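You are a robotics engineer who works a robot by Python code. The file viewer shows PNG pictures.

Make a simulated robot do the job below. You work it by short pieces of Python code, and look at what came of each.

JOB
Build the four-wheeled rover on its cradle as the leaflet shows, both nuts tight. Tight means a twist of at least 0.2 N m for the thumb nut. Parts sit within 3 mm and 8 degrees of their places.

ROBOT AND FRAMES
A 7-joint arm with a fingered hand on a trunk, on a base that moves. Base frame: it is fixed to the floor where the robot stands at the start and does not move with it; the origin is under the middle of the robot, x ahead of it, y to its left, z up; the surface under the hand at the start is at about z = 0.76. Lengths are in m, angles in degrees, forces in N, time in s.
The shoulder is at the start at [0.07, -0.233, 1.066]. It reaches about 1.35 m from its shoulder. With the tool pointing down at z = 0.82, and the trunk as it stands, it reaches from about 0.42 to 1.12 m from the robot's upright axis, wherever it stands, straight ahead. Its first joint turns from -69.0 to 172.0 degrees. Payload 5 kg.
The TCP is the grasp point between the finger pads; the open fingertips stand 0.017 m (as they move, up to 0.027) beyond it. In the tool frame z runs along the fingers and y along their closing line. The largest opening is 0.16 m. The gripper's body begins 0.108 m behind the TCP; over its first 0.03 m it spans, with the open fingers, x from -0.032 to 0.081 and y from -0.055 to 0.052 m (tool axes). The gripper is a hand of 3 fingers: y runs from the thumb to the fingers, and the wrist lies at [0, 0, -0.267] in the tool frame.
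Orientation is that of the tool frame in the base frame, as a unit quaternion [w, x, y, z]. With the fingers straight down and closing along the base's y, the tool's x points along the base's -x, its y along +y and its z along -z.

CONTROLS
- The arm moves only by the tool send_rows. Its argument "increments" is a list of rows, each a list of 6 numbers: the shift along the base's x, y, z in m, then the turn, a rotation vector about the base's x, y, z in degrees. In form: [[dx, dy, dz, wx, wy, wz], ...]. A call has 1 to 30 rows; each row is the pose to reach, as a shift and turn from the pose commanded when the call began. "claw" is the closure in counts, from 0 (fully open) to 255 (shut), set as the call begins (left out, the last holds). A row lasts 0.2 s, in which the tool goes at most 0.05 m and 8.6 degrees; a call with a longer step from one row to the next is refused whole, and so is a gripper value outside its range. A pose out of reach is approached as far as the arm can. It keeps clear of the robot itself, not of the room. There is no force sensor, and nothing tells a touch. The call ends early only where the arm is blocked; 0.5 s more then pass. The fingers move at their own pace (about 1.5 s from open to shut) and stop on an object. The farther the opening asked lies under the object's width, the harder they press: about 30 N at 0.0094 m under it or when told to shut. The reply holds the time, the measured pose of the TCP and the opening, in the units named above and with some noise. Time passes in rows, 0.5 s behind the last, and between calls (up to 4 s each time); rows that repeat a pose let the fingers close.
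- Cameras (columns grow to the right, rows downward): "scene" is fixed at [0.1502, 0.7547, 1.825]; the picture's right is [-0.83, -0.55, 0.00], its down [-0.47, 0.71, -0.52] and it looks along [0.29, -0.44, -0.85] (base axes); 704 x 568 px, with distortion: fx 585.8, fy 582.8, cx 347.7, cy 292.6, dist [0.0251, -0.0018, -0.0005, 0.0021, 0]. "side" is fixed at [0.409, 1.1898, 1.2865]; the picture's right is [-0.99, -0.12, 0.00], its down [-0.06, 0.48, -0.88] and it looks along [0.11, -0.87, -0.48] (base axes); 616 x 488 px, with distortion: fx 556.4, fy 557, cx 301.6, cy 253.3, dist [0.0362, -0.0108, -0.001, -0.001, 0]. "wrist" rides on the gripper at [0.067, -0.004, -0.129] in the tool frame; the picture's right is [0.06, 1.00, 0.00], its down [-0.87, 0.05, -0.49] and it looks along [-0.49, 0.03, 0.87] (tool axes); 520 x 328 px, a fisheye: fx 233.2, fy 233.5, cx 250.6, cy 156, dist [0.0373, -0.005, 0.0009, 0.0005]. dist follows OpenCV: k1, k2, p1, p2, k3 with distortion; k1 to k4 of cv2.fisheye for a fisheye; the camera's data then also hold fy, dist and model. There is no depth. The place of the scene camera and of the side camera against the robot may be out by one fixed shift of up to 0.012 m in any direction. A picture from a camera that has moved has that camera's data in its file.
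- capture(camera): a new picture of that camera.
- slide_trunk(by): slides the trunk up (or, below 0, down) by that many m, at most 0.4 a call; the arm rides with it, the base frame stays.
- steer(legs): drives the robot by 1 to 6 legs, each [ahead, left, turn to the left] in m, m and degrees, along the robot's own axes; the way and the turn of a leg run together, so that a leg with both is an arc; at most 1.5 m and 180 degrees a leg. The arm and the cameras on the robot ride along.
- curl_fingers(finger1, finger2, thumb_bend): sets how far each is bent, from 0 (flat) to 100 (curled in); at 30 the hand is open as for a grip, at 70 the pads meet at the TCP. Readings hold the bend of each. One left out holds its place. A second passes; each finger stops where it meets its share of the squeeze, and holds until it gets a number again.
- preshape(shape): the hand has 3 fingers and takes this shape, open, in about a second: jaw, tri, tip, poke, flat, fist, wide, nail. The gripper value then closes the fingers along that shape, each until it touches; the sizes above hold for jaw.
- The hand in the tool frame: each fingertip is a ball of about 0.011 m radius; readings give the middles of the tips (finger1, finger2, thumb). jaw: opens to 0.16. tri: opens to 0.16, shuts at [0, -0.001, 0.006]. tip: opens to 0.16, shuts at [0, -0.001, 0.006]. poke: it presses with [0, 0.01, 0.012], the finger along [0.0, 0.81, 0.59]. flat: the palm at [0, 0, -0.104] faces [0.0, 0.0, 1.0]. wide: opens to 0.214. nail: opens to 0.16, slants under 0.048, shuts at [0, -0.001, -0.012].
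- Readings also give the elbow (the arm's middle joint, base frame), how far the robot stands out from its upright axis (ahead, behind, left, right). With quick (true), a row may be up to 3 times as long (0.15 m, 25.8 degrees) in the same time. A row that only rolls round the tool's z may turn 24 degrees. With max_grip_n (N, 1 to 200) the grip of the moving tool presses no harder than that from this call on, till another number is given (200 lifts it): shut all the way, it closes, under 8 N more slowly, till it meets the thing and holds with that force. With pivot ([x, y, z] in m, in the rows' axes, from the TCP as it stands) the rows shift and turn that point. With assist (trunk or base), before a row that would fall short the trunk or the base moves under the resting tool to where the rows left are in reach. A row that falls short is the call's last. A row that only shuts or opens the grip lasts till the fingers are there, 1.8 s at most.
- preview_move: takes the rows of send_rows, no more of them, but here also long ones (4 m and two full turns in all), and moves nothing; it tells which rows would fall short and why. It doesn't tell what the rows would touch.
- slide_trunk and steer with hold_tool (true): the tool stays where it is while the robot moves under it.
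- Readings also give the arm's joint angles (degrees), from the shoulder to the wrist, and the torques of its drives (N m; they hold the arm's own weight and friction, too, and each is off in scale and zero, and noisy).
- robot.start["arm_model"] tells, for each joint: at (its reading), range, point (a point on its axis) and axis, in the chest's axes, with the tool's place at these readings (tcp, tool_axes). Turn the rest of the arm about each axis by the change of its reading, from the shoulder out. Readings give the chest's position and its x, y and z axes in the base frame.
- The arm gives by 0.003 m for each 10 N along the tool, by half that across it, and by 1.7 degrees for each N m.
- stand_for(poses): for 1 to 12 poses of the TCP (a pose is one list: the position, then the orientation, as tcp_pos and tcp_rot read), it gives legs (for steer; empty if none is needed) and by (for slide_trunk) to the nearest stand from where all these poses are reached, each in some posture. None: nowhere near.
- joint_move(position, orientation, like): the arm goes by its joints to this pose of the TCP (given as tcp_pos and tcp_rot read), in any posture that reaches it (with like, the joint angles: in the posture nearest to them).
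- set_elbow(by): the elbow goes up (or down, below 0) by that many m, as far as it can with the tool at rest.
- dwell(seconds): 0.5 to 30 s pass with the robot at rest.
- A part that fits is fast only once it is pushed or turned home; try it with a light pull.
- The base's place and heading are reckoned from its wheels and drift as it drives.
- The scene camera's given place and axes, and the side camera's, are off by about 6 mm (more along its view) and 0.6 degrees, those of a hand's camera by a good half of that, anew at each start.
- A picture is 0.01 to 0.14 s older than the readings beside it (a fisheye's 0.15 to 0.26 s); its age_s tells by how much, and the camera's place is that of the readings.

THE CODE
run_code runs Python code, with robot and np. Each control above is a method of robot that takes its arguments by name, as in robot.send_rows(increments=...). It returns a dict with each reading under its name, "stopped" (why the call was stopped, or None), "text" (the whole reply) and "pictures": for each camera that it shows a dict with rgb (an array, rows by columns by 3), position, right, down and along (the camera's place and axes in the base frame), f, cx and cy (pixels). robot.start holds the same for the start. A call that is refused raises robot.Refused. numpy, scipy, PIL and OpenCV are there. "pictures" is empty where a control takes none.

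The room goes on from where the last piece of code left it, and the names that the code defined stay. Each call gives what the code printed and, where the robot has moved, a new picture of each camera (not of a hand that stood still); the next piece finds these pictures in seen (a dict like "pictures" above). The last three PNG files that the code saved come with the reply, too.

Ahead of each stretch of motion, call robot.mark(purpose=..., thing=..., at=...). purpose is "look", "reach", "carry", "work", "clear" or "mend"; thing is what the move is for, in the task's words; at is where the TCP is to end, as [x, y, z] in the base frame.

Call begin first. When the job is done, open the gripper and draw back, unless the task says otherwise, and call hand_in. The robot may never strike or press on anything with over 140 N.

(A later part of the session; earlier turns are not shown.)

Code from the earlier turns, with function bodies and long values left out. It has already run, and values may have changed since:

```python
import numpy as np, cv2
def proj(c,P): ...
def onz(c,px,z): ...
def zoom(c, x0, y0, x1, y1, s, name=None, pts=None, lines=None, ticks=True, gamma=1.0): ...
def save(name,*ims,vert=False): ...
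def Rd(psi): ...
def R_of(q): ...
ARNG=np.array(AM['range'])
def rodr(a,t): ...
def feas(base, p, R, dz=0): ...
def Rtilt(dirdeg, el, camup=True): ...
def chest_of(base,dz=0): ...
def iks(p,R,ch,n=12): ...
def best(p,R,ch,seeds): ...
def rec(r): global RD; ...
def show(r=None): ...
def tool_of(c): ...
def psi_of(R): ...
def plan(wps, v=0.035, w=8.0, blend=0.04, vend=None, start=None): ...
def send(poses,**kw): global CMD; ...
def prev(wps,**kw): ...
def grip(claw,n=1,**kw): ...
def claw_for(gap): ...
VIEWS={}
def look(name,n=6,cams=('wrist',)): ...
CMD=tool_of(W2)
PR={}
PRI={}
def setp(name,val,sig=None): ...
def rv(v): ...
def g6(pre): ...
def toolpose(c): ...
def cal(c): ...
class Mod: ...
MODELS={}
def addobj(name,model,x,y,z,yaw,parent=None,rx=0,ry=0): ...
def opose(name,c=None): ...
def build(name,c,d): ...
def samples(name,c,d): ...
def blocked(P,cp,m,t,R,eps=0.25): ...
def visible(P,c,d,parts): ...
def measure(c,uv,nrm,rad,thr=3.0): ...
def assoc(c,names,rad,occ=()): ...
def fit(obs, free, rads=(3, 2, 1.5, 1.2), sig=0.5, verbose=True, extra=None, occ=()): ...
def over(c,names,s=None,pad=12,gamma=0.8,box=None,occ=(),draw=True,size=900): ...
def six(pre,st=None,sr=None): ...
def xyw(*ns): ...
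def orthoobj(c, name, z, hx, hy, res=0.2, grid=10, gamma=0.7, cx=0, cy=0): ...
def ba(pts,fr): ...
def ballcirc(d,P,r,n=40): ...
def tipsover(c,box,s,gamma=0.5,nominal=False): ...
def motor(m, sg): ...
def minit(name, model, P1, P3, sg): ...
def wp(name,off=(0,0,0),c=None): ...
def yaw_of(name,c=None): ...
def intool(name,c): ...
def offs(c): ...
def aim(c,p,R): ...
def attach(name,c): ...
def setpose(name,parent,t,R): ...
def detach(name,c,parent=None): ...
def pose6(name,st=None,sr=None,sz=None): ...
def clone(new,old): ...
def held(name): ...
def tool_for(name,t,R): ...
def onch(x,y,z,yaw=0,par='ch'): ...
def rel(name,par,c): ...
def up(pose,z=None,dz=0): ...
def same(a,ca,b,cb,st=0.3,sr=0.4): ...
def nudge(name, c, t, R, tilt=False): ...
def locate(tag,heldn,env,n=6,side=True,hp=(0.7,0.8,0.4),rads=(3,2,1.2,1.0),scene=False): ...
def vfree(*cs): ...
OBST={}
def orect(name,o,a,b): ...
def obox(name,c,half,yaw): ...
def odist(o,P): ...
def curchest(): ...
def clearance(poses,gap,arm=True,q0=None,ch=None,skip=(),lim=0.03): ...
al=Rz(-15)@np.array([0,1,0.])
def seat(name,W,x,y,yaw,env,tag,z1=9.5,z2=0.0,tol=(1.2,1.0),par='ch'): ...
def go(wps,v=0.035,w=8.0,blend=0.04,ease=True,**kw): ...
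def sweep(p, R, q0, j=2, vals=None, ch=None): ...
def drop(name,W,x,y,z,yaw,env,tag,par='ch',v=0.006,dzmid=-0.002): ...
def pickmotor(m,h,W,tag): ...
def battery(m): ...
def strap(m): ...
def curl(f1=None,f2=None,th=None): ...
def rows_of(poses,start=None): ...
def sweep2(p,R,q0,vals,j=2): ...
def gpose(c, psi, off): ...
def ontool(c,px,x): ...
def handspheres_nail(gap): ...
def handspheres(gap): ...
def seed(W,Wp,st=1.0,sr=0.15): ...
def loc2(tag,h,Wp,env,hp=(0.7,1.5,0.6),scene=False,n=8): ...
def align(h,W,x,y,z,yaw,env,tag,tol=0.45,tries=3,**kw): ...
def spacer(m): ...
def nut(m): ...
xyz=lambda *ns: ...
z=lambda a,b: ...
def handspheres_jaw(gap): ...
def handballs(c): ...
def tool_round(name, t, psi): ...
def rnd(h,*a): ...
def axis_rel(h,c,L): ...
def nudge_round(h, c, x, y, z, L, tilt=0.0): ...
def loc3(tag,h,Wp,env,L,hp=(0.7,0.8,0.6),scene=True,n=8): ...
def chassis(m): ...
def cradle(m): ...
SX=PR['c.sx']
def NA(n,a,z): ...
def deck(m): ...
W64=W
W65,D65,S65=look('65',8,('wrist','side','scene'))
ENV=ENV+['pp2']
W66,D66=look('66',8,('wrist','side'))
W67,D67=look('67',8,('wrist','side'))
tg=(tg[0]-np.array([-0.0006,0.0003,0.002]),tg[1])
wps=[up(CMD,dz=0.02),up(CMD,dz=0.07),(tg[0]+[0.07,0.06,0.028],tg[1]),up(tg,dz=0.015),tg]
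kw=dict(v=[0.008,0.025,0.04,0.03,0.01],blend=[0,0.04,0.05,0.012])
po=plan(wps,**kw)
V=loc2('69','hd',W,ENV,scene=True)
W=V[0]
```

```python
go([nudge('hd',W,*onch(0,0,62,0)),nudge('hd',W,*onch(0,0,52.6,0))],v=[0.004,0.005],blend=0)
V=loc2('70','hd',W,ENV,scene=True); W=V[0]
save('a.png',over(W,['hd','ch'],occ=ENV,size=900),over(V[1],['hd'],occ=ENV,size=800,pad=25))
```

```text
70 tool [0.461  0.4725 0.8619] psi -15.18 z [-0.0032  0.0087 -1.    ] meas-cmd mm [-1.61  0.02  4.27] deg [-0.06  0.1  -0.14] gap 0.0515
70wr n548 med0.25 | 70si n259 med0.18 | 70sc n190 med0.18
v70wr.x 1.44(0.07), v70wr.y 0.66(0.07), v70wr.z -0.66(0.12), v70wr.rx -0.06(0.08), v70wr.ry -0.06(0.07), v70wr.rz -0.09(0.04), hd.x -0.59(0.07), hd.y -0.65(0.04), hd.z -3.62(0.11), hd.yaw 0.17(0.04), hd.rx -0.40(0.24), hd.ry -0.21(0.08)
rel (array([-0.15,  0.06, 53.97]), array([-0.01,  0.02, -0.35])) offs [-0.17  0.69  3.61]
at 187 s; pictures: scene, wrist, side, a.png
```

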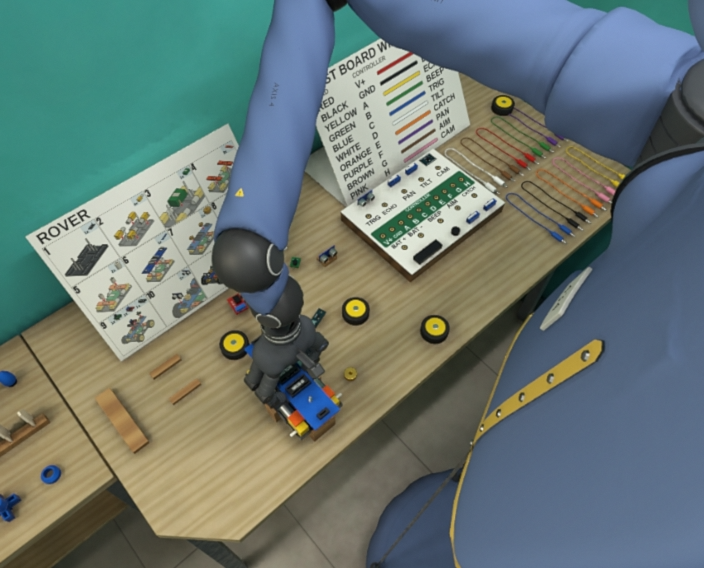

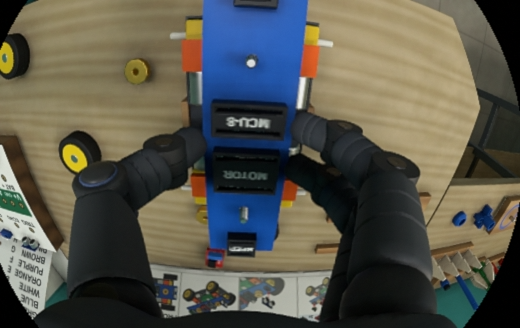

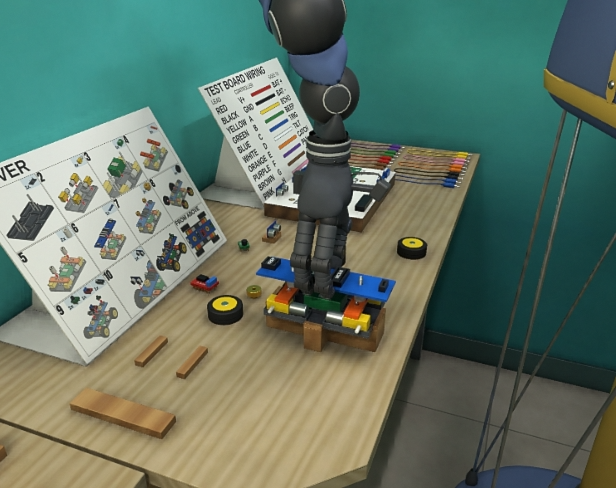

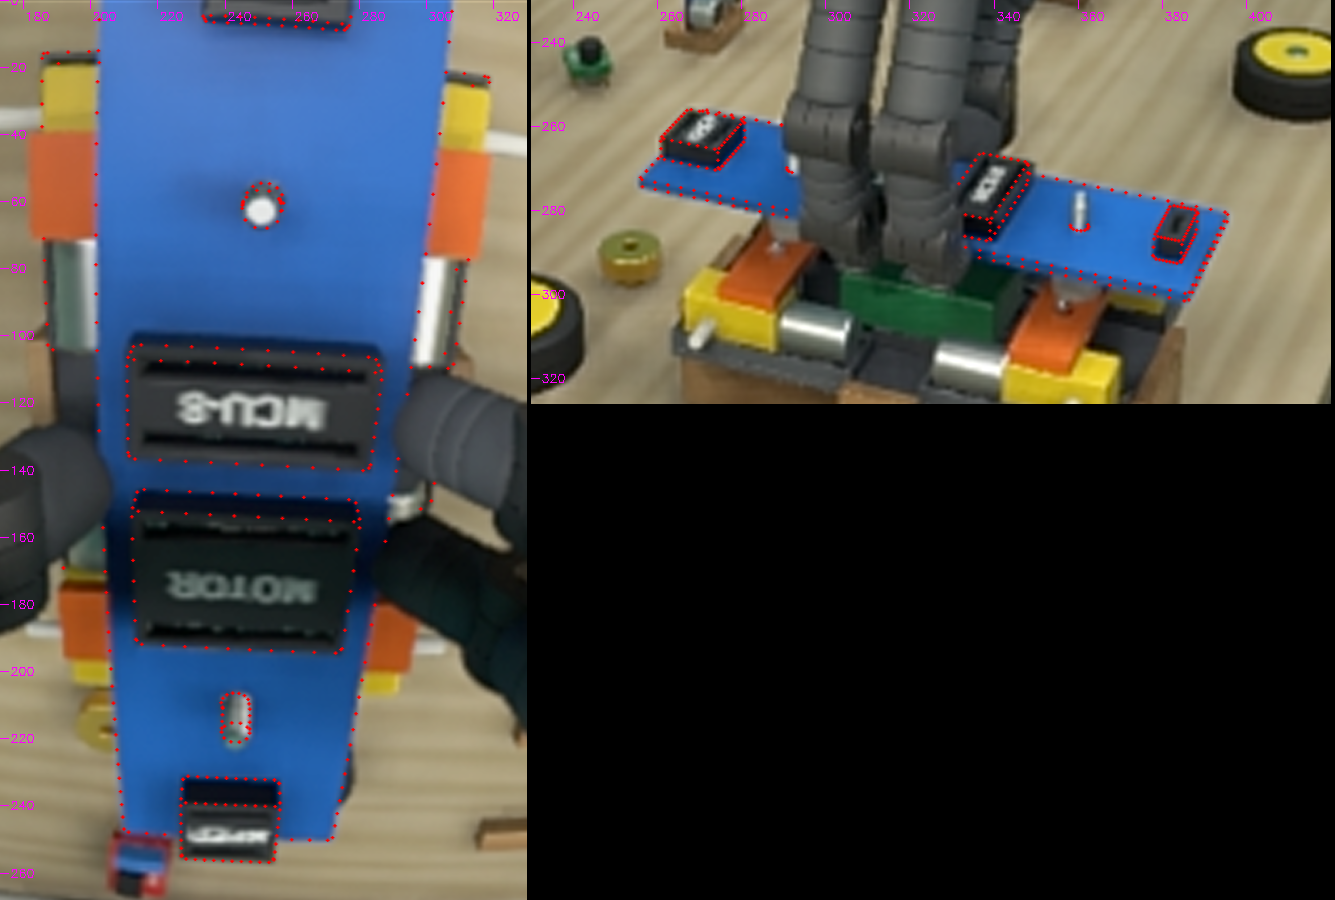

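```python
W70,D70,S70=V
W62=VIEWS['62wr']
ims=[over(c,[n],pad=8,size=380,draw=False) for c,n in((D65,'n1'),(W70,'n2'),(VIEWS['68wr'],'n2'),(VIEWS['56wr'],'n2'))]
save('a.png',*ims)
res=[]
for n,c in VIEWS.items():
    if n.endswith('wr'):
        d=cal(c)
        for o in('n1','n2'):
            P=wp(o); uv=proj(d,P); v=d['position']-P; dist=np.linalg.norm(v)
            if 20<uv[0]<500 and 10<uv[1]<250 and dist<0.26: res.append((round(dist,3),n,o,int(np.degrees(np.arcsin(v[2]/dist))),np.round(uv)))
print(sorted(res,key=lambda r:r[0])[:30])
save('b.png',zoom(D70,90,195,150,275,12,gamma=1.2))
```

```text
[(np.float64(0.183), '9wr', 'n2', 86, array([238.,  27.])), (np.float64(0.189), '8wr', 'n2', 85, array([237.,  28.])), (np.float64(0.196), '7wr', 'n2', 85, array([236.,  29.])), (np.float64(0.206), '42wr', 'n1', 62, array([133.,  90.])), (np.float64(0.208), '42wr', 'n2', 61, array([359.,  23.])), (np.float64(0.216), '41wr', 'n1', 64, array([138.,  87.])), (np.float64(0.219), '41wr', 'n2', 63, array([353.,  23.])), (np.float64(0.22), '58wr', 'n2', 70, array([331.,  14.])), (np.float64(0.222), '31wr', 'n2', 55, array([121., 110.])), (np.float64(0.225), '20wr', 'n1', 53, array([355., 143.])), (np.float64(0.233), '19wr', 'n1', 55, array([351., 136.])), (np.float64(0.233), '30wr', 'n2', 57, array([125., 102.])), (np.float64(0.238), '52wr', 'n1', 34, array([343., 245.])), (np.float64(0.239), '40wr', 'n1', 66, array([149.,  80.])), (np.float64(0.242), '40wr', 'n2', 65, array([342.,  24.])), (np.float64(0.244), '39wr', 'n1', 67, array([151.,  79.])), (np.float64(0.244), '57wr', 'n2', 72, array([322.,  14.])), (np.float64(0.245), '20wr', 'n2', 48, array([162., 183.])), (np.float64(0.245), '38wr', 'n1', 67, array([153.,  81.])), (np.float64(0.245), '70wr', 'n2', 62, array([135.,  71.])),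 (np.float64(0.247), '39wr', 'n2', 66, array([340.,  24.])), (np.float64(0.248), '37wr', 'n2', 68, array([345.,  23.])), (np.float64(0.248), '38wr', 'n2', 66, array([340.,  25.])), (np.float64(0.253), '37wr', 'n1', 65, array([159.,  75.])), (np.float64(0.254), '19wr', 'n2', 49, array([166., 176.])), (np.float64(0.254), '56wr', 'n2', 73, array([319.,  16.])), (np.float64(0.255), '55wr', 'n2', 73, array([319.,  17.])), (np.float64(0.256), '10wr', 'n2', 87, array([244.,  29.])), (np.float64(0.257), '24wr', 'n1', 44, array([337., 202.])), (np.float64(0.26), '51wr', 'n1', 41, array([331., 219.]))]
at 187 s; pictures: a.png, b.png
```

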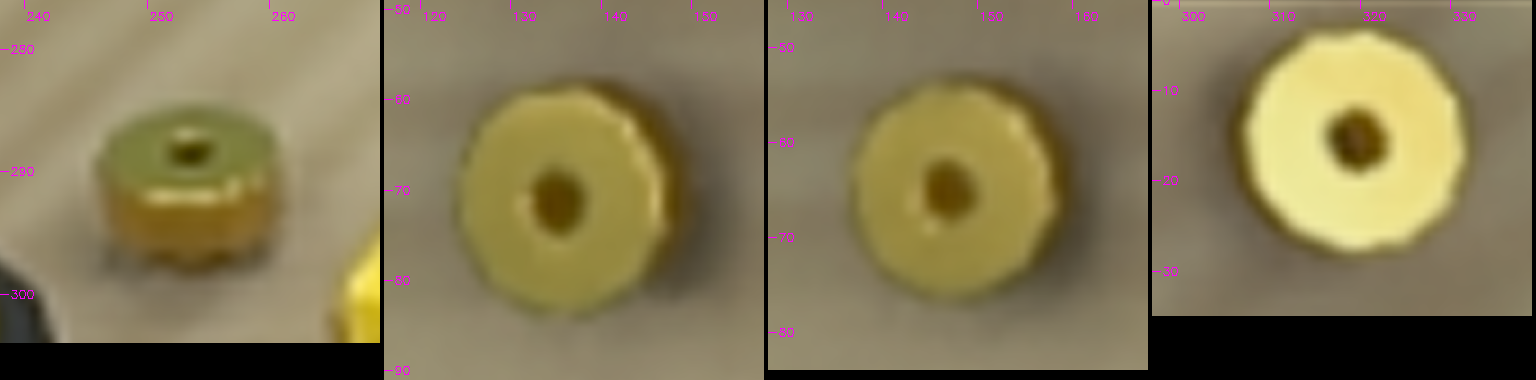

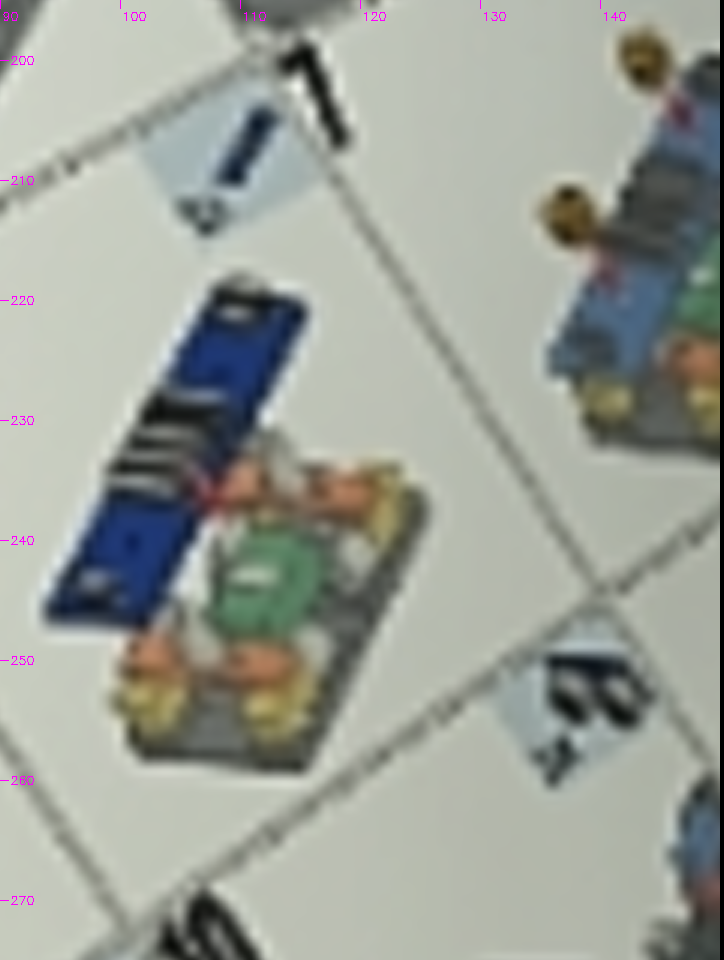

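```python
print(ARNG, RD["joints allow a turn about the tool's z of"])
setp('d.t',3.8,0.01)
clone('pd','hd'); detach('pd',W70,'ch'); print({k:round(PR['pd.'+k],2) for k in('x','y','z','yaw','rx','ry')})
_odist=odist
def odist(o,P):
    if o[0]=='c':
        _,c,r,h=o; a=np.hypot(P[:,0]-c[0],P[:,1]-c[1])-r; b=np.abs(P[:,2]-c[2])-h
        return np.hypot(np.maximum(a,0),np.maximum(b,0))+np.minimum(np.maximum(a,b),0)
    if o[0]=='r':
        _,p,u,v=o; s=np.clip((P-p)@u/(u@u),0,1); t=np.clip((P-p)@v/(v@v),0,1); return np.linalg.norm(P-p-s[:,None]*u-t[:,None]*v,axis=1)-0.002
    _,c,h,R=o; q=np.abs((P-c)@R)-h; return np.linalg.norm(np.maximum(q,0),axis=1)+np.minimum(q.max(1),0)
def chbox(name,x0,x1,y0,y1,z0,z1): obox(name,onch((x0+x1)/2,(y0+y1)/2,(z0+z1)/2)[0],np.abs([x1-x0,y1-y0,z1-z0])/2e3,yaw_of('ch'))
chbox('chassis',-82.2,82.2,-49.3,49.3,-3.4,23); chbox('cradX',-89.6,89.6,-25.7,25.7,-43,3.2); chbox('cradY',-13.8,13.8,-56,56,-43,3.2)
chbox('deck',-100,103.5,-28,28,50,54); chbox('skM',0.6,31.1,-21,21,54,62.8); chbox('skC',-28.7,-8.5,-21.3,21.3,54,62.8); chbox('skB',79.4,102.3,-12,12,54,62.8); chbox('skS',-92.8,-83.1,-11,11,54,63)
chbox('shF',65.5,70.5,-59.5,59.5,9,14); chbox('shN',-70.5,-65.5,-59.5,59.5,9,14); chbox('stF',43,65,-46,46,23,28); chbox('stN',-65,-43,-46,46,23,28)
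for k,v in dict(r=29,h=22,ry=19.5,ri=4.5).items(): setp('w.'+k,v,3)
def wheel(m):
    m.cyl((0,0,0),2,PR['w.r'],-PR['w.h'],0,n=8,nc=60,w0=0.7,w1=0.7); m.circle((0,0,0),2,PR['w.ry'],48,1.5); m.circle((0,0,0),2,PR['w.ri'],12,0.7)
MODELS['wheel']=wheel
for n,px in (('w1',(234,341.5)),('w2',(356,308)),('w3',(435,325.5)),('w4',(503,102))):
    p=onz(cal(S65),px,0.783)*1e3; addobj(n,'wheel',*p,0); print(n,np.round(p))
WP=['w.r','w.h','w.ry','w.ri']
obsw=[(S65,['w1','w2','w3','w4']),(D65,['w1','w2','w3']),(W65,['w1']),(W70,['w2']),(W64,['w3'] if False else ['w2']),(VIEWS['69wr'],['w2'])]
fit(obsw,xyz('w1','w2','w3','w4')+WP,rads=(3,2,1.5,1.0),occ=['ch'])
save('a.png',over(D65,['w1'],size=500),over(D65,['w2'],size=500),over(S65,['w3'],size=500))
save('b.png',over(W65,['w1'],size=500),over(W64,['w2'],size=500),over(S65,['w4'],size=500))
```

```text
[[ -66.  170.]
 [ -23.  147.]
 [-147.  147.]
 [   2.  144.]
 [ -84.   84.]
 [-115.  115.]
 [-172.  172.]] [50.0, -300.0]
{'x': -0.15, 'y': 0.06, 'z': 53.97, 'yaw': -0.35, 'rx': -0.01, 'ry': 0.02}
w1 [627. 449. 783.]
w2 [468. 249. 783.]
w3 [313. 195. 783.]
w4 [ 493. -485.  783.]
65sc n531 med0.21 | 65si n502 med0.20 | 65wr n125 med0.18 | 70wr n132 med0.21 | 64wr n116 med0.27 | 69wr n147 med0.25
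w1.x 628.36(0.09), w1.y 450.35(0.20), w1.z 781.39(0.17), w2.x 469.25(0.09), w2.y 249.84(0.26), w2.z 781.87(0.25), w3.x 312.54(0.15), w3.y 195.57(0.30), w3.z 781.70(0.27), w4.x 489.02(6.01), w4.y -487.26(22.45), w4.z 787.88(19.08), w.r 28.66(0.08), w.h 21.80(0.20), w.ry 20.18(0.05), w.ri 5.55(0.20)
at 187 s; pictures: a.png, b.png
```

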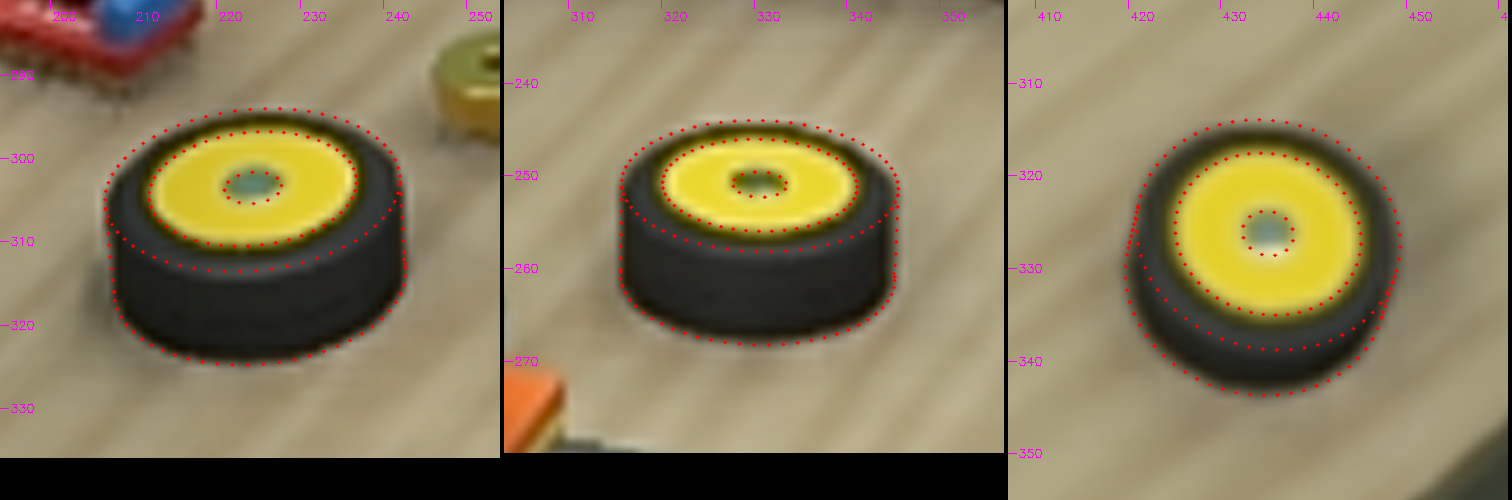

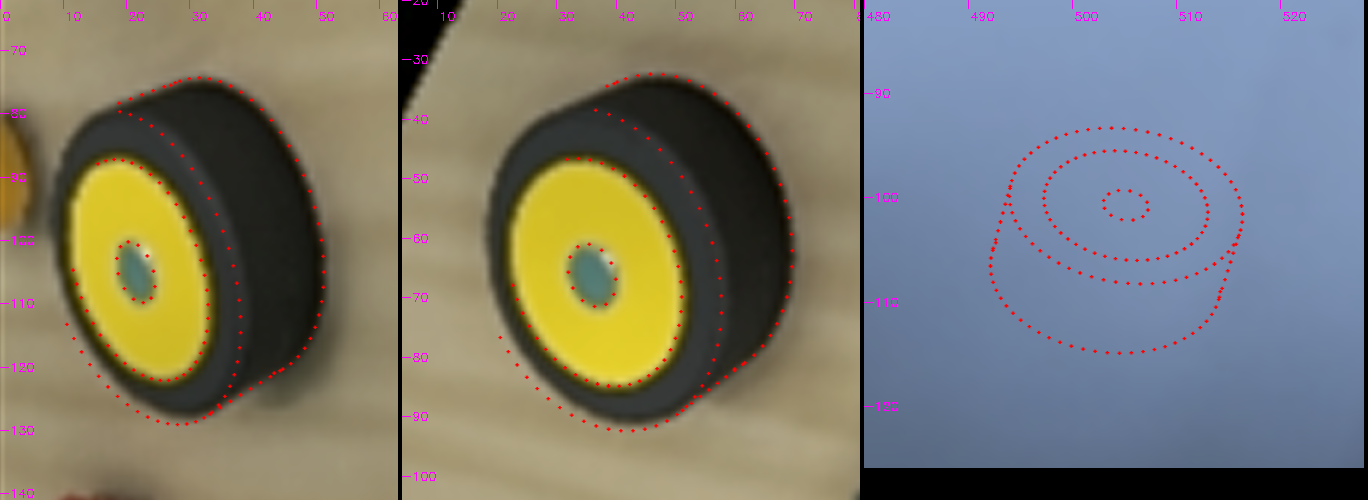

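```python
PR['w4.x'],PR['w4.y'],PR['w4.z']=490,-486,781.7
for n in('w1','w2','w3','w4'): OBST[n]=('c',wp(n,(0,0,-10.5)),0.0285,0.0105)
for n in('n1','n2'): OBST[n]=('c',wp(n,(0,0,-7)),0.0125,0.007)
OBST['red']=('c',np.array([0.688,0.370,0.772]),0.025,0.012); OBST['beep']=('c',np.array([0.652,0.222,0.772]),0.016,0.012); OBST['mcu']=('c',np.array([0.528,0.300,0.768]),0.024,0.008); OBST['son']=('c',np.array([0.600,0.160,0.782]),0.028,0.022)
for n in('n2','n1'):
    for psi in range(-45,271,15):
        p,R=gpose(wp(n,(0,0,-1+6)),psi,(0,3.8,0))
        print(n,psi,end=' '); clearance([(p,R),(p+[0,0,0.03],R),(p+[0,0,0.06],R)],0.026,arm=False,skip=(n,),lim=0.02)
```

```text
eck': (np.float64(18.5), 1, 18), 'shN': (np.float64(6.1), 0, 5), 'stN': (np.float64(0.1), 0, 18)} rows 3 ik err 0.0000 margin (99, None) q end [  87.   22. -116.  126.  -69.  -18.  124.]
n2 30 {'chassis': (np.float64(3.9), 0, 18), 'shN': (np.float64(-0.7), 0, 17), 'stN': (np.float64(5.1), 0, 18)} rows 3 ik err 0.0000 margin (99, None) q end [  87.   22. -116.  126.  -69.  -18.  124.]
n2 45 {'chassis': (np.float64(11.5), 0, 18), 'shN': (np.float64(3.2), 0, 17), 'stN': (np.float64(14.5), 0, 18)} rows 3 ik err 0.0000 margin (99, None) q end [  87.   22. -116.  126.  -69.  -18.  124.]
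n2 60 {'shN': (np.float64(13.7), 0, 17)} rows 3 ik err 0.0000 margin (99, None) q end [  87.   22. -116.  126.  -69.  -18.  124.]
n2 75 {} rows 3 ik err 0.0000 margin (99, None) q end [  87.   22. -116.  126.  -69.  -18.  124.]
n2 90 {} rows 3 ik err 0.0000 margin (99, None) q end [  87.   22. -116.  126.  -69.  -18.  124.]
n2 105 {} rows 3 ik err 0.0000 margin (99, None) q end [  87.   22. -116.  126.  -69.  -18.  124.]
n2 120 {'chassis': (np.float64(10.7), 0, 30), 'cradY': (np.float64(11.4), 0, 28)} rows 3 ik err 0.0000 margin (99, None) q end [  87.   22. -116.  126.  -69.  -18.  124.]
n2 135 {'chassis': (np.float64(3.1), 0, 30), 'cradY': (np.float64(4.5), 0, 28)} rows 3 ik err 0.0000 margin (99, None) q end [  87.   22. -116.  126.  -69.  -18.  124.]
n2 150 {'chassis': (np.float64(-0.9), 0, 30), 'cradY': (np.float64(3.3), 0, 28), 'deck': (np.float64(16.6), 1, 30), 'stN': (np.float64(11.9), 0, 30)} rows 3 ik err 0.0000 margin (99, None) q end [  87.   22. -116.  126.  -69.  -18.  124.]
n2 165 {'chassis': (np.float64(-2.1), 0, 29), 'cradY': (np.float64(11.3), 0, 28), 'deck': (np.float64(14.7), 1, 30), 'shN': (np.float64(18.3), 0, 29), 'stN': (np.float64(-0.5), 0, 30)} rows 3 ik err 0.0000 margin (99, None) q end [  87.   22. -116.  126.  -69.  -18.  124.]
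n2 180 {'chassis': (np.float64(-1.0), 0, 30), 'deck': (np.float64(16.4), 1, 30), 'shN': (np.float64(6.0), 0, 29), 'stN': (np.float64(-1.8), 0, 30)} rows 3 ik err 0.0000 margin (99, None) q end [  87.   22. -116.  126.  -69.  -18.  124.]
n2 195 {'chassis': (np.float64(2.9), 0, 30), 'shN': (np.float64(-1.4), 0, 29), 'stN': (np.float64(3.3), 0, 30)} rows 3 ik err 0.0000 margin (99, None) q end [  87.   22. -116.  126.  -69.  -18.  124.]
n2 210 {'chassis': (np.float64(10.4), 0, 30), 'shN': (np.float64(3.9), 0, 29), 'stN': (np.float64(13.5), 0, 30)} rows 3 ik err 0.0000 margin (99, None) q end [  87.   22. -116.  126.  -69.  -18.  124.]
n2 225 {'shN': (np.float64(14.9), 0, 29)} rows 3 ik err 0.0000 margin (99, None) q end [  87.   22. -116.  126.  -69.  -18.  124.]
n2 240 {} rows 3 ik err 0.0000 margin (99, None) q end [  87.   22. -116.  126.  -69.  -18.  124.]
n2 255 {} rows 3 ik err 0.0000 margin (99, None) q end [  87.   22. -116.  126.  -69.  -18.  124.]
n2 270 {'cradY': (np.float64(18.1), 0, 4)} rows 3 ik err 0.0000 margin (99, None) q end [  87.   22. -116.  126.  -69.  -18.  124.]
n1 -45 {'w1': (np.float64(1.3), 0, 1)} rows 3 ik err 0.0000 margin (99, None) q end [  87.   22. -116.  126.  -69.  -18.  124.]
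n1 -30 {'w1': (np.float64(5.2), 0, 14)} rows 3 ik err 0.0000 margin (99, None) q end [  87.   22. -116.  126.  -69.  -18.  124.]
n1 -15 {'deck': (np.float64(15.7), 0, 8), 'skB': (np.float64(16.3), 0, 9), 'w1': (np.float64(0.8), 0, 13)} rows 3 ik err 0.0000 margin (99, None) q end [  87.   22. -116.  126.  -69.  -18.  124.]
n1 0 {'deck': (np.float64(4.4), 0, 8), 'skB': (np.float64(4.0), 1, 6), 'w1': (np.float64(-0.1), 0, 13)} rows 3 ik err 0.0000 margin (99, None) q end [  87.   22. -116.  126.  -69.  -18.  124.]
n1 15 {'chassis': (np.float64(14.6), 0, 6), 'cradX': (np.float64(11.4), 0, 4), 'deck': (np.float64(-5.4), 1, 5), 'skB': (np.float64(-7.2), 1, 6), 'w1': (np.float64(2.8), 0, 13)} rows 3 ik err 0.0000 margin (99, None) q end [  87.   22. -116.  126.  -69.  -18.  124.]
n1 30 {'chassis': (np.float64(6.8), 0, 6), 'cradX': (np.float64(5.0), 0, 4), 'deck': (np.float64(-11.0), 1, 5), 'skB': (np.float64(-3.7), 1, 6), 'w1': (np.float64(8.8), 0, 13)} rows 3 ik err 0.0000 margin (99, None) q end [  87.   22. -116.  126.  -69.  -18.  124.]
n1 45 {'chassis': (np.float64(2.4), 0, 6), 'cradX': (np.float64(6.7), 0, 4), 'deck': (np.float64(-3.6), 1, 5), 'skB': (np.float64(-5.9), 1, 18), 'shF': (np.float64(15.9), 0, 5), 'stF': (np.float64(16.7), 0, 6), 'w1': (np.float64(15.5), 0, 12)} rows 3 ik err 0.0000 margin (99, None) q end [  87.   22. -116.  126.  -69.  -18.  124.]
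n1 60 {'chassis': (np.float64(1.1), 0, 6), 'cradX': (np.float64(8.2), 0, 16), 'deck': (np.float64(-10.5), 1, 17), 'skB': (np.float64(-5.3), 1, 18), 'shF': (np.float64(14.7), 0, 5), 'stF': (np.float64(15.1), 0, 6)} rows 3 ik err 0.0000 margin (99, None) q end [  87.   22. -116.  126.  -69.  -18.  124.]
n1 75 {'chassis': (np.float64(2.8), 0, 18), 'cradX': (np.float64(4.3), 0, 16), 'deck': (np.float64(-7.7), 1, 17), 'skB': (np.float64(7.4), 0, 21), 'shF': (np.float64(17.0), 0, 5), 'stF': (np.float64(17.1), 0, 18)} rows 3 ik err 0.0000 margin (99, None) q end [  87.   22. -116.  126.  -69.  -18.  124.]
n1 90 {'chassis': (np.float64(1.1), 0, 18), 'cradX': (np.float64(10.2), 0, 16), 'deck': (np.float64(3.2), 0, 21), 'skB': (np.float64(18.0), 0, 21), 'shF': (np.float64(14.7), 0, 17), 'stF': (np.float64(15.0), 0, 18)} rows 3 ik err 0.0000 margin (99, None) q end [  87.   22. -116.  126.  -69.  -18.  124.]
n1 105 {'chassis': (np.float64(5.9), 0, 17), 'deck': (np.float64(13.9), 0, 21), 'shF': (np.float64(15.8), 0, 17), 'stF': (np.float64(19.9), 0, 18), 'w1': (np.float64(13.3), 0, 25)} rows 3 ik err 0.0000 margin (99, None) q end [  87.   22. -116.  126.  -69.  -18.  124.]
n1 120 {'chassis': (np.float64(17.0), 0, 17), 'w1': (np.float64(6.0), 0, 25)} rows 3 ik err 0.0000 margin (99, None) q end [  87.   22. -116.  126.  -69.  -18.  124.]
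n1 135 {'w1': (np.float64(1.2), 0, 25)} rows 3 ik err 0.0000 margin (99, None) q end [  87.   22. -116.  126.  -69.  -18.  124.]
n1 150 {'w1': (np.float64(-0.4), 0, 25)} rows 3 ik err 0.0000 margin (99, None) q end [  87.   22. -116.  126.  -69.  -18.  124.]
n1 165 {'w1': (np.float64(1.7), 0, 25)} rows 3 ik err 0.0000 margin (99, None) q end [  87.   22. -116.  126.  -69.  -18.  124.]
n1 180 {'deck': (np.float64(15.8), 0, 32), 'skB': (np.float64(16.1), 1, 30), 'w1': (np.float64(7.0), 0, 25)} rows 3 ik err 0.0000 margin (99, None) q end [  87.   22. -116.  126.  -69.  -18.  124.]
n1 195 {'deck': (np.float64(3.4), 0, 32), 'skB': (np.float64(2.6), 1, 30), 'w1': (np.float64(14.5), 0, 25)} rows 3 ik err 0.0000 margin (99, None) q end [  87.   22. -116.  126.  -69.  -18.  124.]
n1 210 {'chassis': (np.float64(13.5), 0, 30), 'cradX': (np.float64(13.5), 0, 28), 'deck': (np.float64(-7.1), 0, 32), 'skB': (np.float64(-8.8), 1, 30)} rows 3 ik err 0.0000 margin (99, None) q end [  87.   22. -116.  126.  -69.  -18.  124.]
n1 225 {'chassis': (np.float64(5.7), 0, 30), 'cradX': (np.float64(6.6), 0, 28), 'deck': (np.float64(-13.8), 1, 29), 'skB': (np.float64(-6.6), 1, 30), 'stF': (np.float64(19.9), 0, 30)} rows 3 ik err 0.0000 margin (99, None) q end [  87.   22. -116.  126.  -69.  -18.  124.]
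n1 240 {'chassis': (np.float64(1.4), 0, 31), 'cradX': (np.float64(5.4), 0, 28), 'deck': (np.float64(-8.0), 0, 32), 'skB': (np.float64(6.7), 1, 31), 'shF': (np.float64(15.2), 0, 29), 'stF': (np.float64(14.3), 0, 31)} rows 3 ik err 0.0000 margin (99, None) q end [  87.   22. -116.  126.  -69.  -18.  124.]
n1 255 {'chassis': (np.float64(0.1), 0, 30), 'cradX': (np.float64(12.8), 0, 28), 'deck': (np.float64(5.1), 0, 32), 'shF': (np.float64(13.5), 0, 29), 'stF': (np.float64(12.4), 0, 30), 'w1': (np.float64(14.7), 0, 0)} rows 3 ik err 0.0000 margin (99, None) q end [  87.   22. -116.  126.  -69.  -18.  124.]
n1 270 {'chassis': (np.float64(5.7), 0, 30), 'deck': (np.float64(17.8), 0, 33), 'shF': (np.float64(15.1), 0, 29), 'stF': (np.float64(18.3), 0, 30), 'w1': (np.float64(7.7), 0, 1)} rows 3 ik err 0.0000 margin (99, None) q end [  87.   22. -116.  126.  -69.  -18.  124.]
at 187 s; pictures: none, as the robot has not moved
```

```python
def clr(po,gap,**kw):
    import io,contextlib,re
    b=io.StringIO()
    with contextlib.redirect_stdout(b): q=clearance(po,gap,**kw)
    print(re.sub(r'np\.float64\(([^)]*)\)',r'\1',b.getvalue()).strip()); return q
OBST['stud1']=('c',onch(-SX,0,59)[0],0.003,0.006); OBST['stud2']=('c',onch(SX,0,59)[0],0.003,0.006)
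g=gpose(wp('n2',(0,0,-0.5+6)),100,(0,3.8,0)); hov=up(g,dz=0.035)
wps=[up(CMD,dz=0.04),(np.r_[hov[0][:2]+[0.005,0.008],0.895],Rd(85)),hov]
kw=dict(v=[0.03,0.04,0.03],w=8.4,blend=[0.01,0.03])
po=plan(wps,**kw); clr(po[:3],0.068); clr(po[3:],0.04); print(np.round([np.r_[p,psi_of(R)] for p,R in po],3))
robot.mark(purpose='clear',thing='deck',at=[float(x) for x in wps[0][0]])
send([CMD]*2+po[:3],claw=claw_for(0.068))
robot.mark(purpose='reach',thing='first thumb nut',at=[float(x) for x in g[0]])
send(po[3:],claw=claw_for(0.028)); show()
W71,D71,S71=look('71',8,('wrist','side','scene')); seed(W71,W70,1.5)
ENV=ENV+['pd']
fit([(W71,['n2','w2']),(W70,['n2']),(VIEWS['9wr'],['n2']),(VIEWS['42wr'],['n2'])],vfree(W71)+xyz('n2'),rads=(3,2,1.2,1.0),verbose=2)
save('a.png',over(W71,['n2'],size=700,pad=40),over(D71,['pd'],size=800,occ=ENV))
```

```text
{'chassis': (26.6, 0, 24), 'deck': (7.1, 0, 24), 'skM': (12.9, 0, 24), 'skC': (13.7, 0, 0)} rows 3 ik err 0.0000 margin (14.5, 1, array([  90.,   23., -115.,  128.,  -70.,  -15.,  125.])) q end [  90.   23. -115.  129.  -69.  -15.  118.]
{'cradY': (29.6, 16, 24), 'deck': (22.0, 5, 12), 'skM': (14.3, 0, 12), 'skC': (13.4, 4, 12), 'n2': (28.5, 16, 12), 'stud1': (18.3, 2, 0)} rows 17 ik err 0.0000 margin (7.3, 10, array([  91.,   28., -120.,  137.,  -68.,  -21.,   30.])) q end [  81.   31. -120.  132.  -68.  -29.    5.]
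[[  0.463   0.472   0.87  -15.035]
 [  0.461   0.47    0.895 -14.859]
 [  0.458   0.465   0.897  -6.782]
 [  0.454   0.458   0.897   1.294]
 [  0.449   0.451   0.897   9.371]
 [  0.445   0.443   0.897  17.447]
 [  0.441   0.436   0.897  25.524]
 [  0.436   0.429   0.896  33.6  ]
 [  0.432   0.422   0.896  41.676]
 [  0.428   0.414   0.896  49.753]
 [  0.423   0.407   0.896  57.829]
 [  0.419   0.401   0.895  65.905]
 [  0.416   0.395   0.893  73.981]
 [  0.413   0.39    0.889  82.057]
 [  0.407   0.381   0.872  89.218]
 [  0.405   0.378   0.843  94.639]
 [  0.404   0.376   0.823  98.385]
 [  0.404   0.375   0.817  99.545]
 [  0.404   0.375   0.815  99.894]
 [  0.403   0.375   0.815 100.   ]]
t 193.0 stop None p [0.4013 0.3752 0.8165] psi 99.66 z [-0.0015  0.0013 -1.    ] gap 0.028 q [85.1, 28.2, -125.2, 133.1, -63.8, -28.3, 7.8] 
  tau [42.31, 2.4, 10.72, 7.14, -0.32, -0.09, -0.27] tips [[0.0157, 0.0237, 0.0059], [-0.0147, 0.0256, 0.0071], [-0.0004, -0.0259, 0.0054]] base [-0.0282, 0.4374, 7.7] chest [-0.0219, 0.4303, 1.4193]
71 tool [0.4021 0.3763 0.817 ] psi 99.71 z [-0.0002  0.0023 -1.    ] meas-cmd mm [-1.35  1.48  2.22] deg [ 0.13  0.01 -0.29] gap 0.028
71wr n70 med0.30 | 70wr n64 med0.51 | 9wr n67 med0.33 | 42wr n75 med0.30
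v71wr.x -1.07(0.17), v71wr.y -0.99(0.35), v71wr.z -2.27(0.87), v71wr.rx -0.01(0.12), v71wr.ry 0.01(0.12), v71wr.rz -0.00(0.12), n2.x 398.69(0.08), n2.y 374.22(0.07), n2.z 772.35(0.21)
at 193 s; pictures: scene, wrist, side, a.png
```

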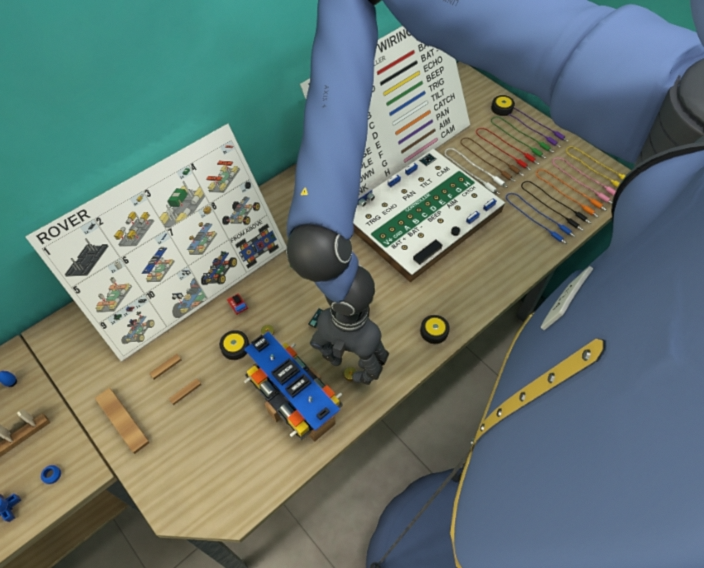

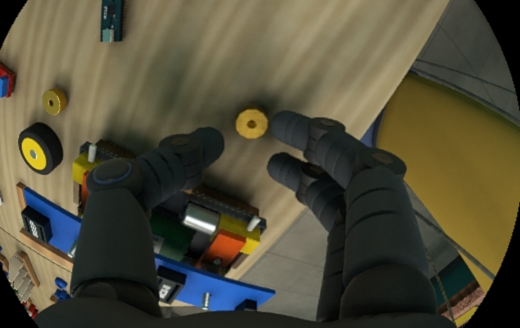

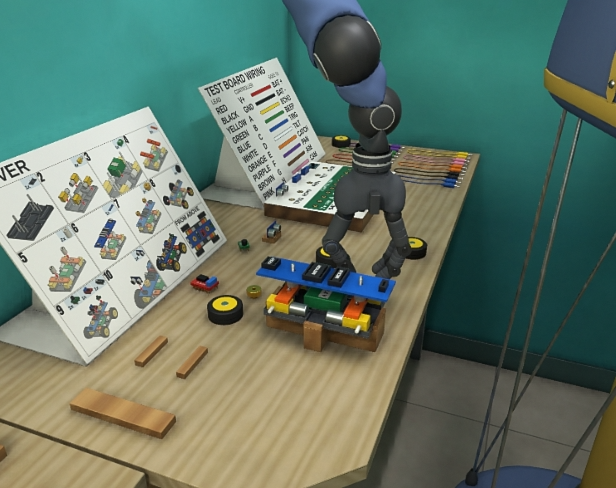

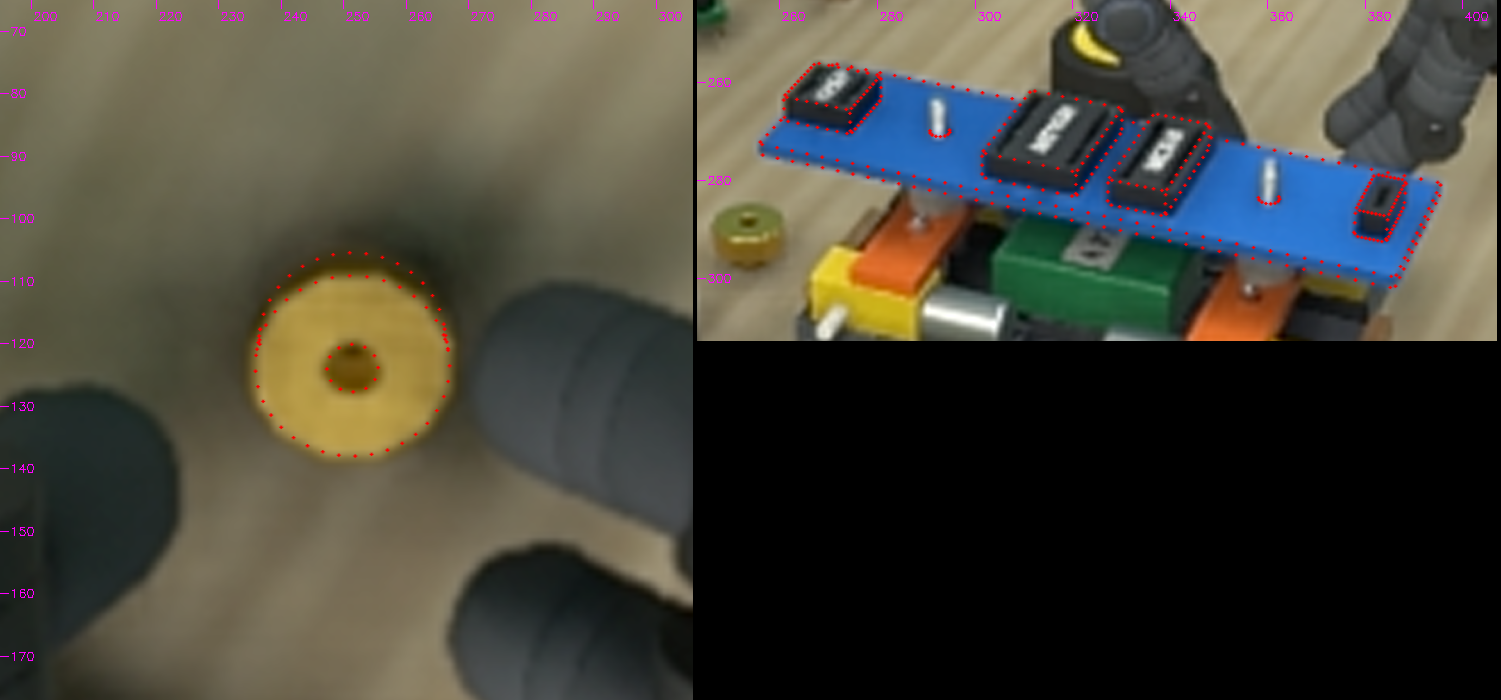

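```python
setp('n.rc',6,2); setp('n.H',14,2); setp('n.r',12.5,1); setp('n.h',10,1.5); setp('n.ri',3,1)
def nut(m):
    m.cyl((0,0,0),2,PR['n.r'],-PR['n.h'],0,n=4,nc=36,w0=0.5); m.circle((0,0,0),2,PR['n.ri'],12)
    m.cyl((0,0,0),2,PR['n.rc'],-PR['n.H'],-PR['n.h'],n=2,nc=20,w0=0.4,w1=0)
MODELS['nut']=nut
PR['n2.z']=774.5; PR['n2.x']=399.7
seed(W71,W70,1.2)
V9,V42=VIEWS['9wr'],VIEWS['42wr']
for k in xyz('n1','n2'): PRI[k]=(PR[k],3)
ex=lambda: np.array([(PR['n1.z']-PR['n2.z'])/0.05,(PR['n1.z']-PR['n.H']-PR['tz'])/0.2])
fit([(W71,['n2','n1','w1','pd','ch']),(W70,['n2']),(V9,['n2']),(V42,['n2','n1']),(D71,['n1']),(D65,['n1']),(S65,['n1','n2']),(VIEWS['20wr'],['n1'])],vfree(W71)+xyz('n2','n1')+['n.r','n.h','n.ri','n.rc','n.H'],rads=(2,1.5,1.0,1.0),verbose=2,extra=ex,occ=ENV)
print(offs(W71)[0]*1e3)
save('a.png',over(W71,['n2'],size=500,pad=10),over(D71,['n1'],size=500,pad=5),over(W70,['n2'],size=500,pad=10))
```

```text
71wr n509 med0.23 | 70wr n69 med0.47 | 9wr n62 med0.41 | 42wr n144 med0.33 | 71si n74 med0.21 | 65si n76 med0.21 | 65sc n132 med0.43 | 20wr n0 med0.00
v71wr.x -0.08(0.09), v71wr.y -1.10(0.13), v71wr.z -0.08(0.16), v71wr.rx -0.07(0.07), v71wr.ry 0.22(0.04), v71wr.rz -0.09(0.04), n2.x 399.38(0.07), n2.y 374.33(0.07), n2.z 774.20(0.13), n1.x 592.45(0.11), n1.y 389.12(0.09), n1.z 774.20(0.12), n.r 12.65(0.04), n.h 9.49(0.46), n.ri 3.20(0.07), n.rc 5.88(1.87), n.H 13.48(0.23)
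[-1.4321  0.3879  2.1379]
at 193 s; pictures: a.png
```

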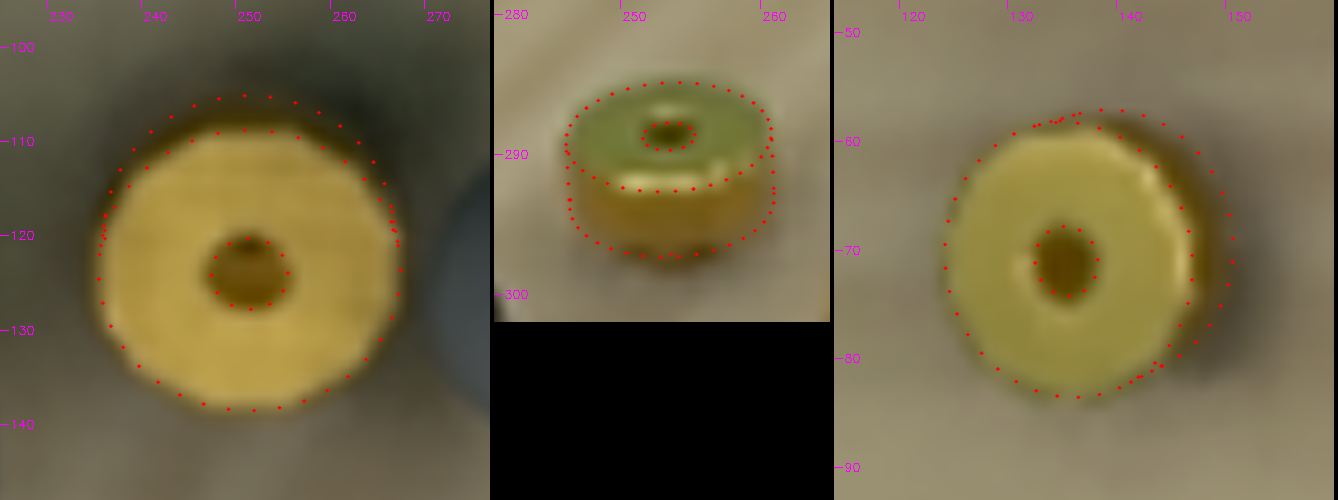

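```python
g=gpose(np.r_[wp('n2')[:2],0.7790],100,(0,3.8,0))
go([aim(W71,*g)],v=0.016)
W72,S72=look('72',8,('wrist','scene')); seed(W72,W71)
fit([(W72,['n2','n1','w1','pd','ch'])],vfree(W72),rads=(2.5,1.5,1.0),verbose=2,occ=ENV)
print(intool('n2',W72),toolpose(W72)[0])
save('a.png',over(W72,['n2'],size=700,pad=40))
```

```text
72 tool [0.403  0.3749 0.7782] psi 100.15 z [ 0.0073  0.0009 -1.    ] meas-cmd mm [-1.54  0.28  1.38] deg [ 0.12 -0.18 -0.24] gap 0.028
72wr n378 med0.28
v72wr.x 0.29(0.07), v72wr.y 0.01(0.11), v72wr.z 0.69(0.16), v72wr.rx -0.07(0.08), v72wr.ry 0.08(0.04), v72wr.rz 0.00(0.04)
(array([ 0.1382,  3.9858, -4.7121]), array([   0.0175,    0.333 , -100.1482])) [0.4033 0.3749 0.7789]
at 195 s; pictures: scene, wrist, side, a.png
```

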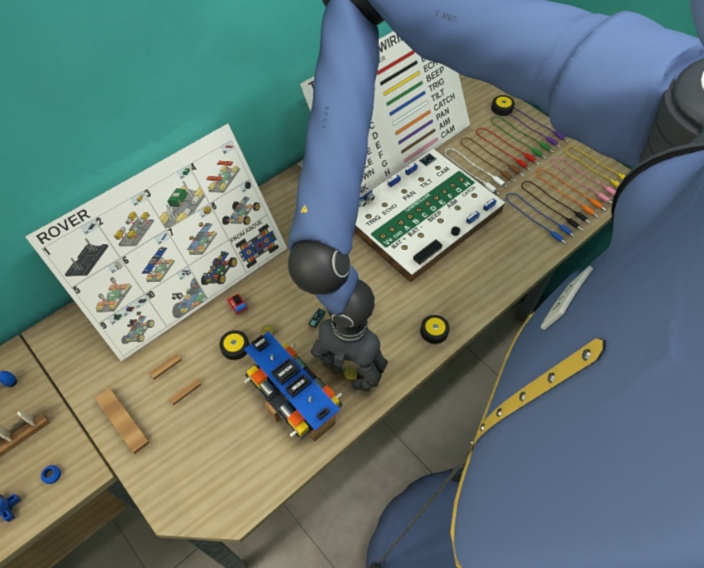

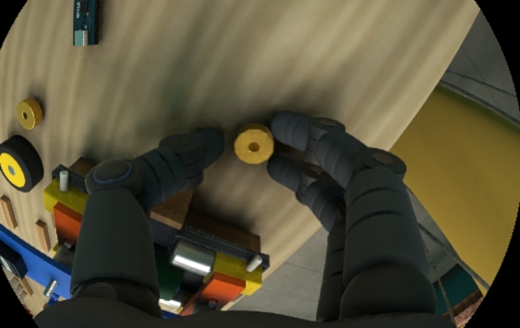

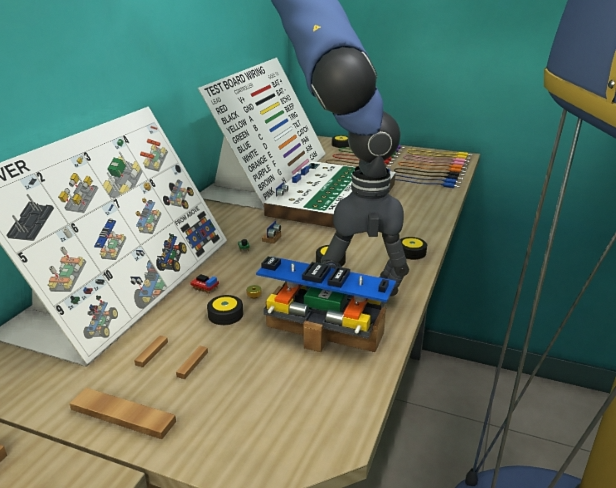

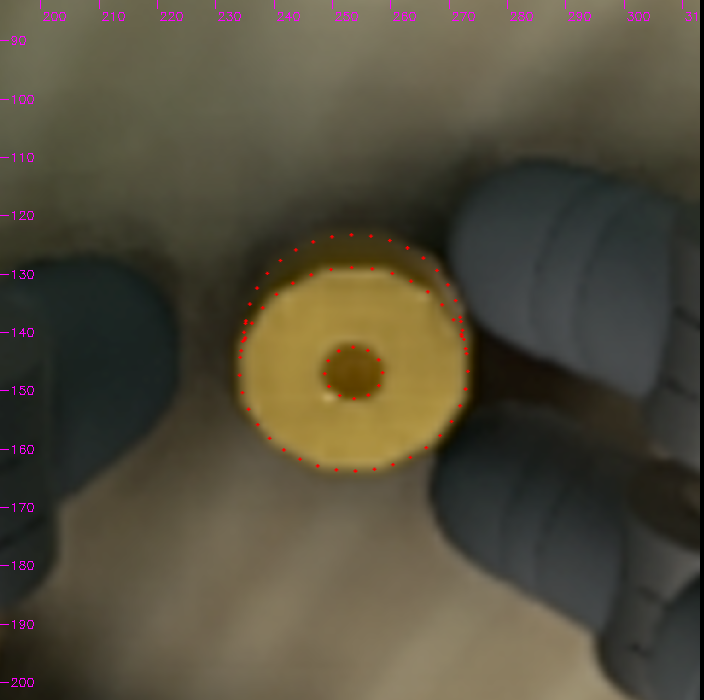

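```python
grip(255,n=3,max_grip_n=6); show()
W73=look('73',8); seed(W73,W72,0.6)
fit([(W73,['n1','w1','pd','ch'])],vfree(W73),rads=(2.5,1.5,1.0),verbose=2,occ=ENV)
clone('hn2','n2'); attach('hn2',W73)
fit([(W73,['hn2'])],rnd('hn2',1.0,1.0,0.5),rads=(3,2,1.5,1.0))
print(opose('hn2',W73)[0])
save('a.png',over(W73,['hn2'],pad=40,size=700))
```

```text
t 196.3 stop None p [0.4032 0.3736 0.7787] psi 100.30 z [ 0.0056  0.0005 -1.    ] gap 0.0158 q [81.4, 28.5, -126.1, 129.7, -61.9, -31.2, 3.6] 
  tau [41.17, 2.61, 9.67, 7.82, -0.47, -0.13, -0.18] tips [[0.0155, 0.0194, 0.0063], [-0.015, 0.0172, 0.0065], [0.0, -0.0187, 0.0048]] base [-0.0282, 0.4374, 7.7] chest [-0.022, 0.4301, 1.4193]
73 tool [0.4035 0.3744 0.7778] psi 100.21 z [ 0.0052  0.0029 -1.    ] meas-cmd mm [-1.07 -0.18  0.94] deg [ 0.23 -0.07 -0.18] gap 0.0158
73wr n314 med0.25
v73wr.x 0.11(0.15), v73wr.y 0.03(0.20), v73wr.z 0.52(0.16), v73wr.rx -0.08(0.08), v73wr.ry 0.13(0.05), v73wr.rz 0.01(0.06)
73wr n52 med0.40
hn2.x -0.47(0.23), hn2.y 2.74(0.11), hn2.z -4.34(0.43), hn2.rx -0.06(0.88), hn2.ry 0.21(0.75)
[0.401  0.3735 0.774 ]
at 196 s; pictures: scene, wrist, side, a.png
```

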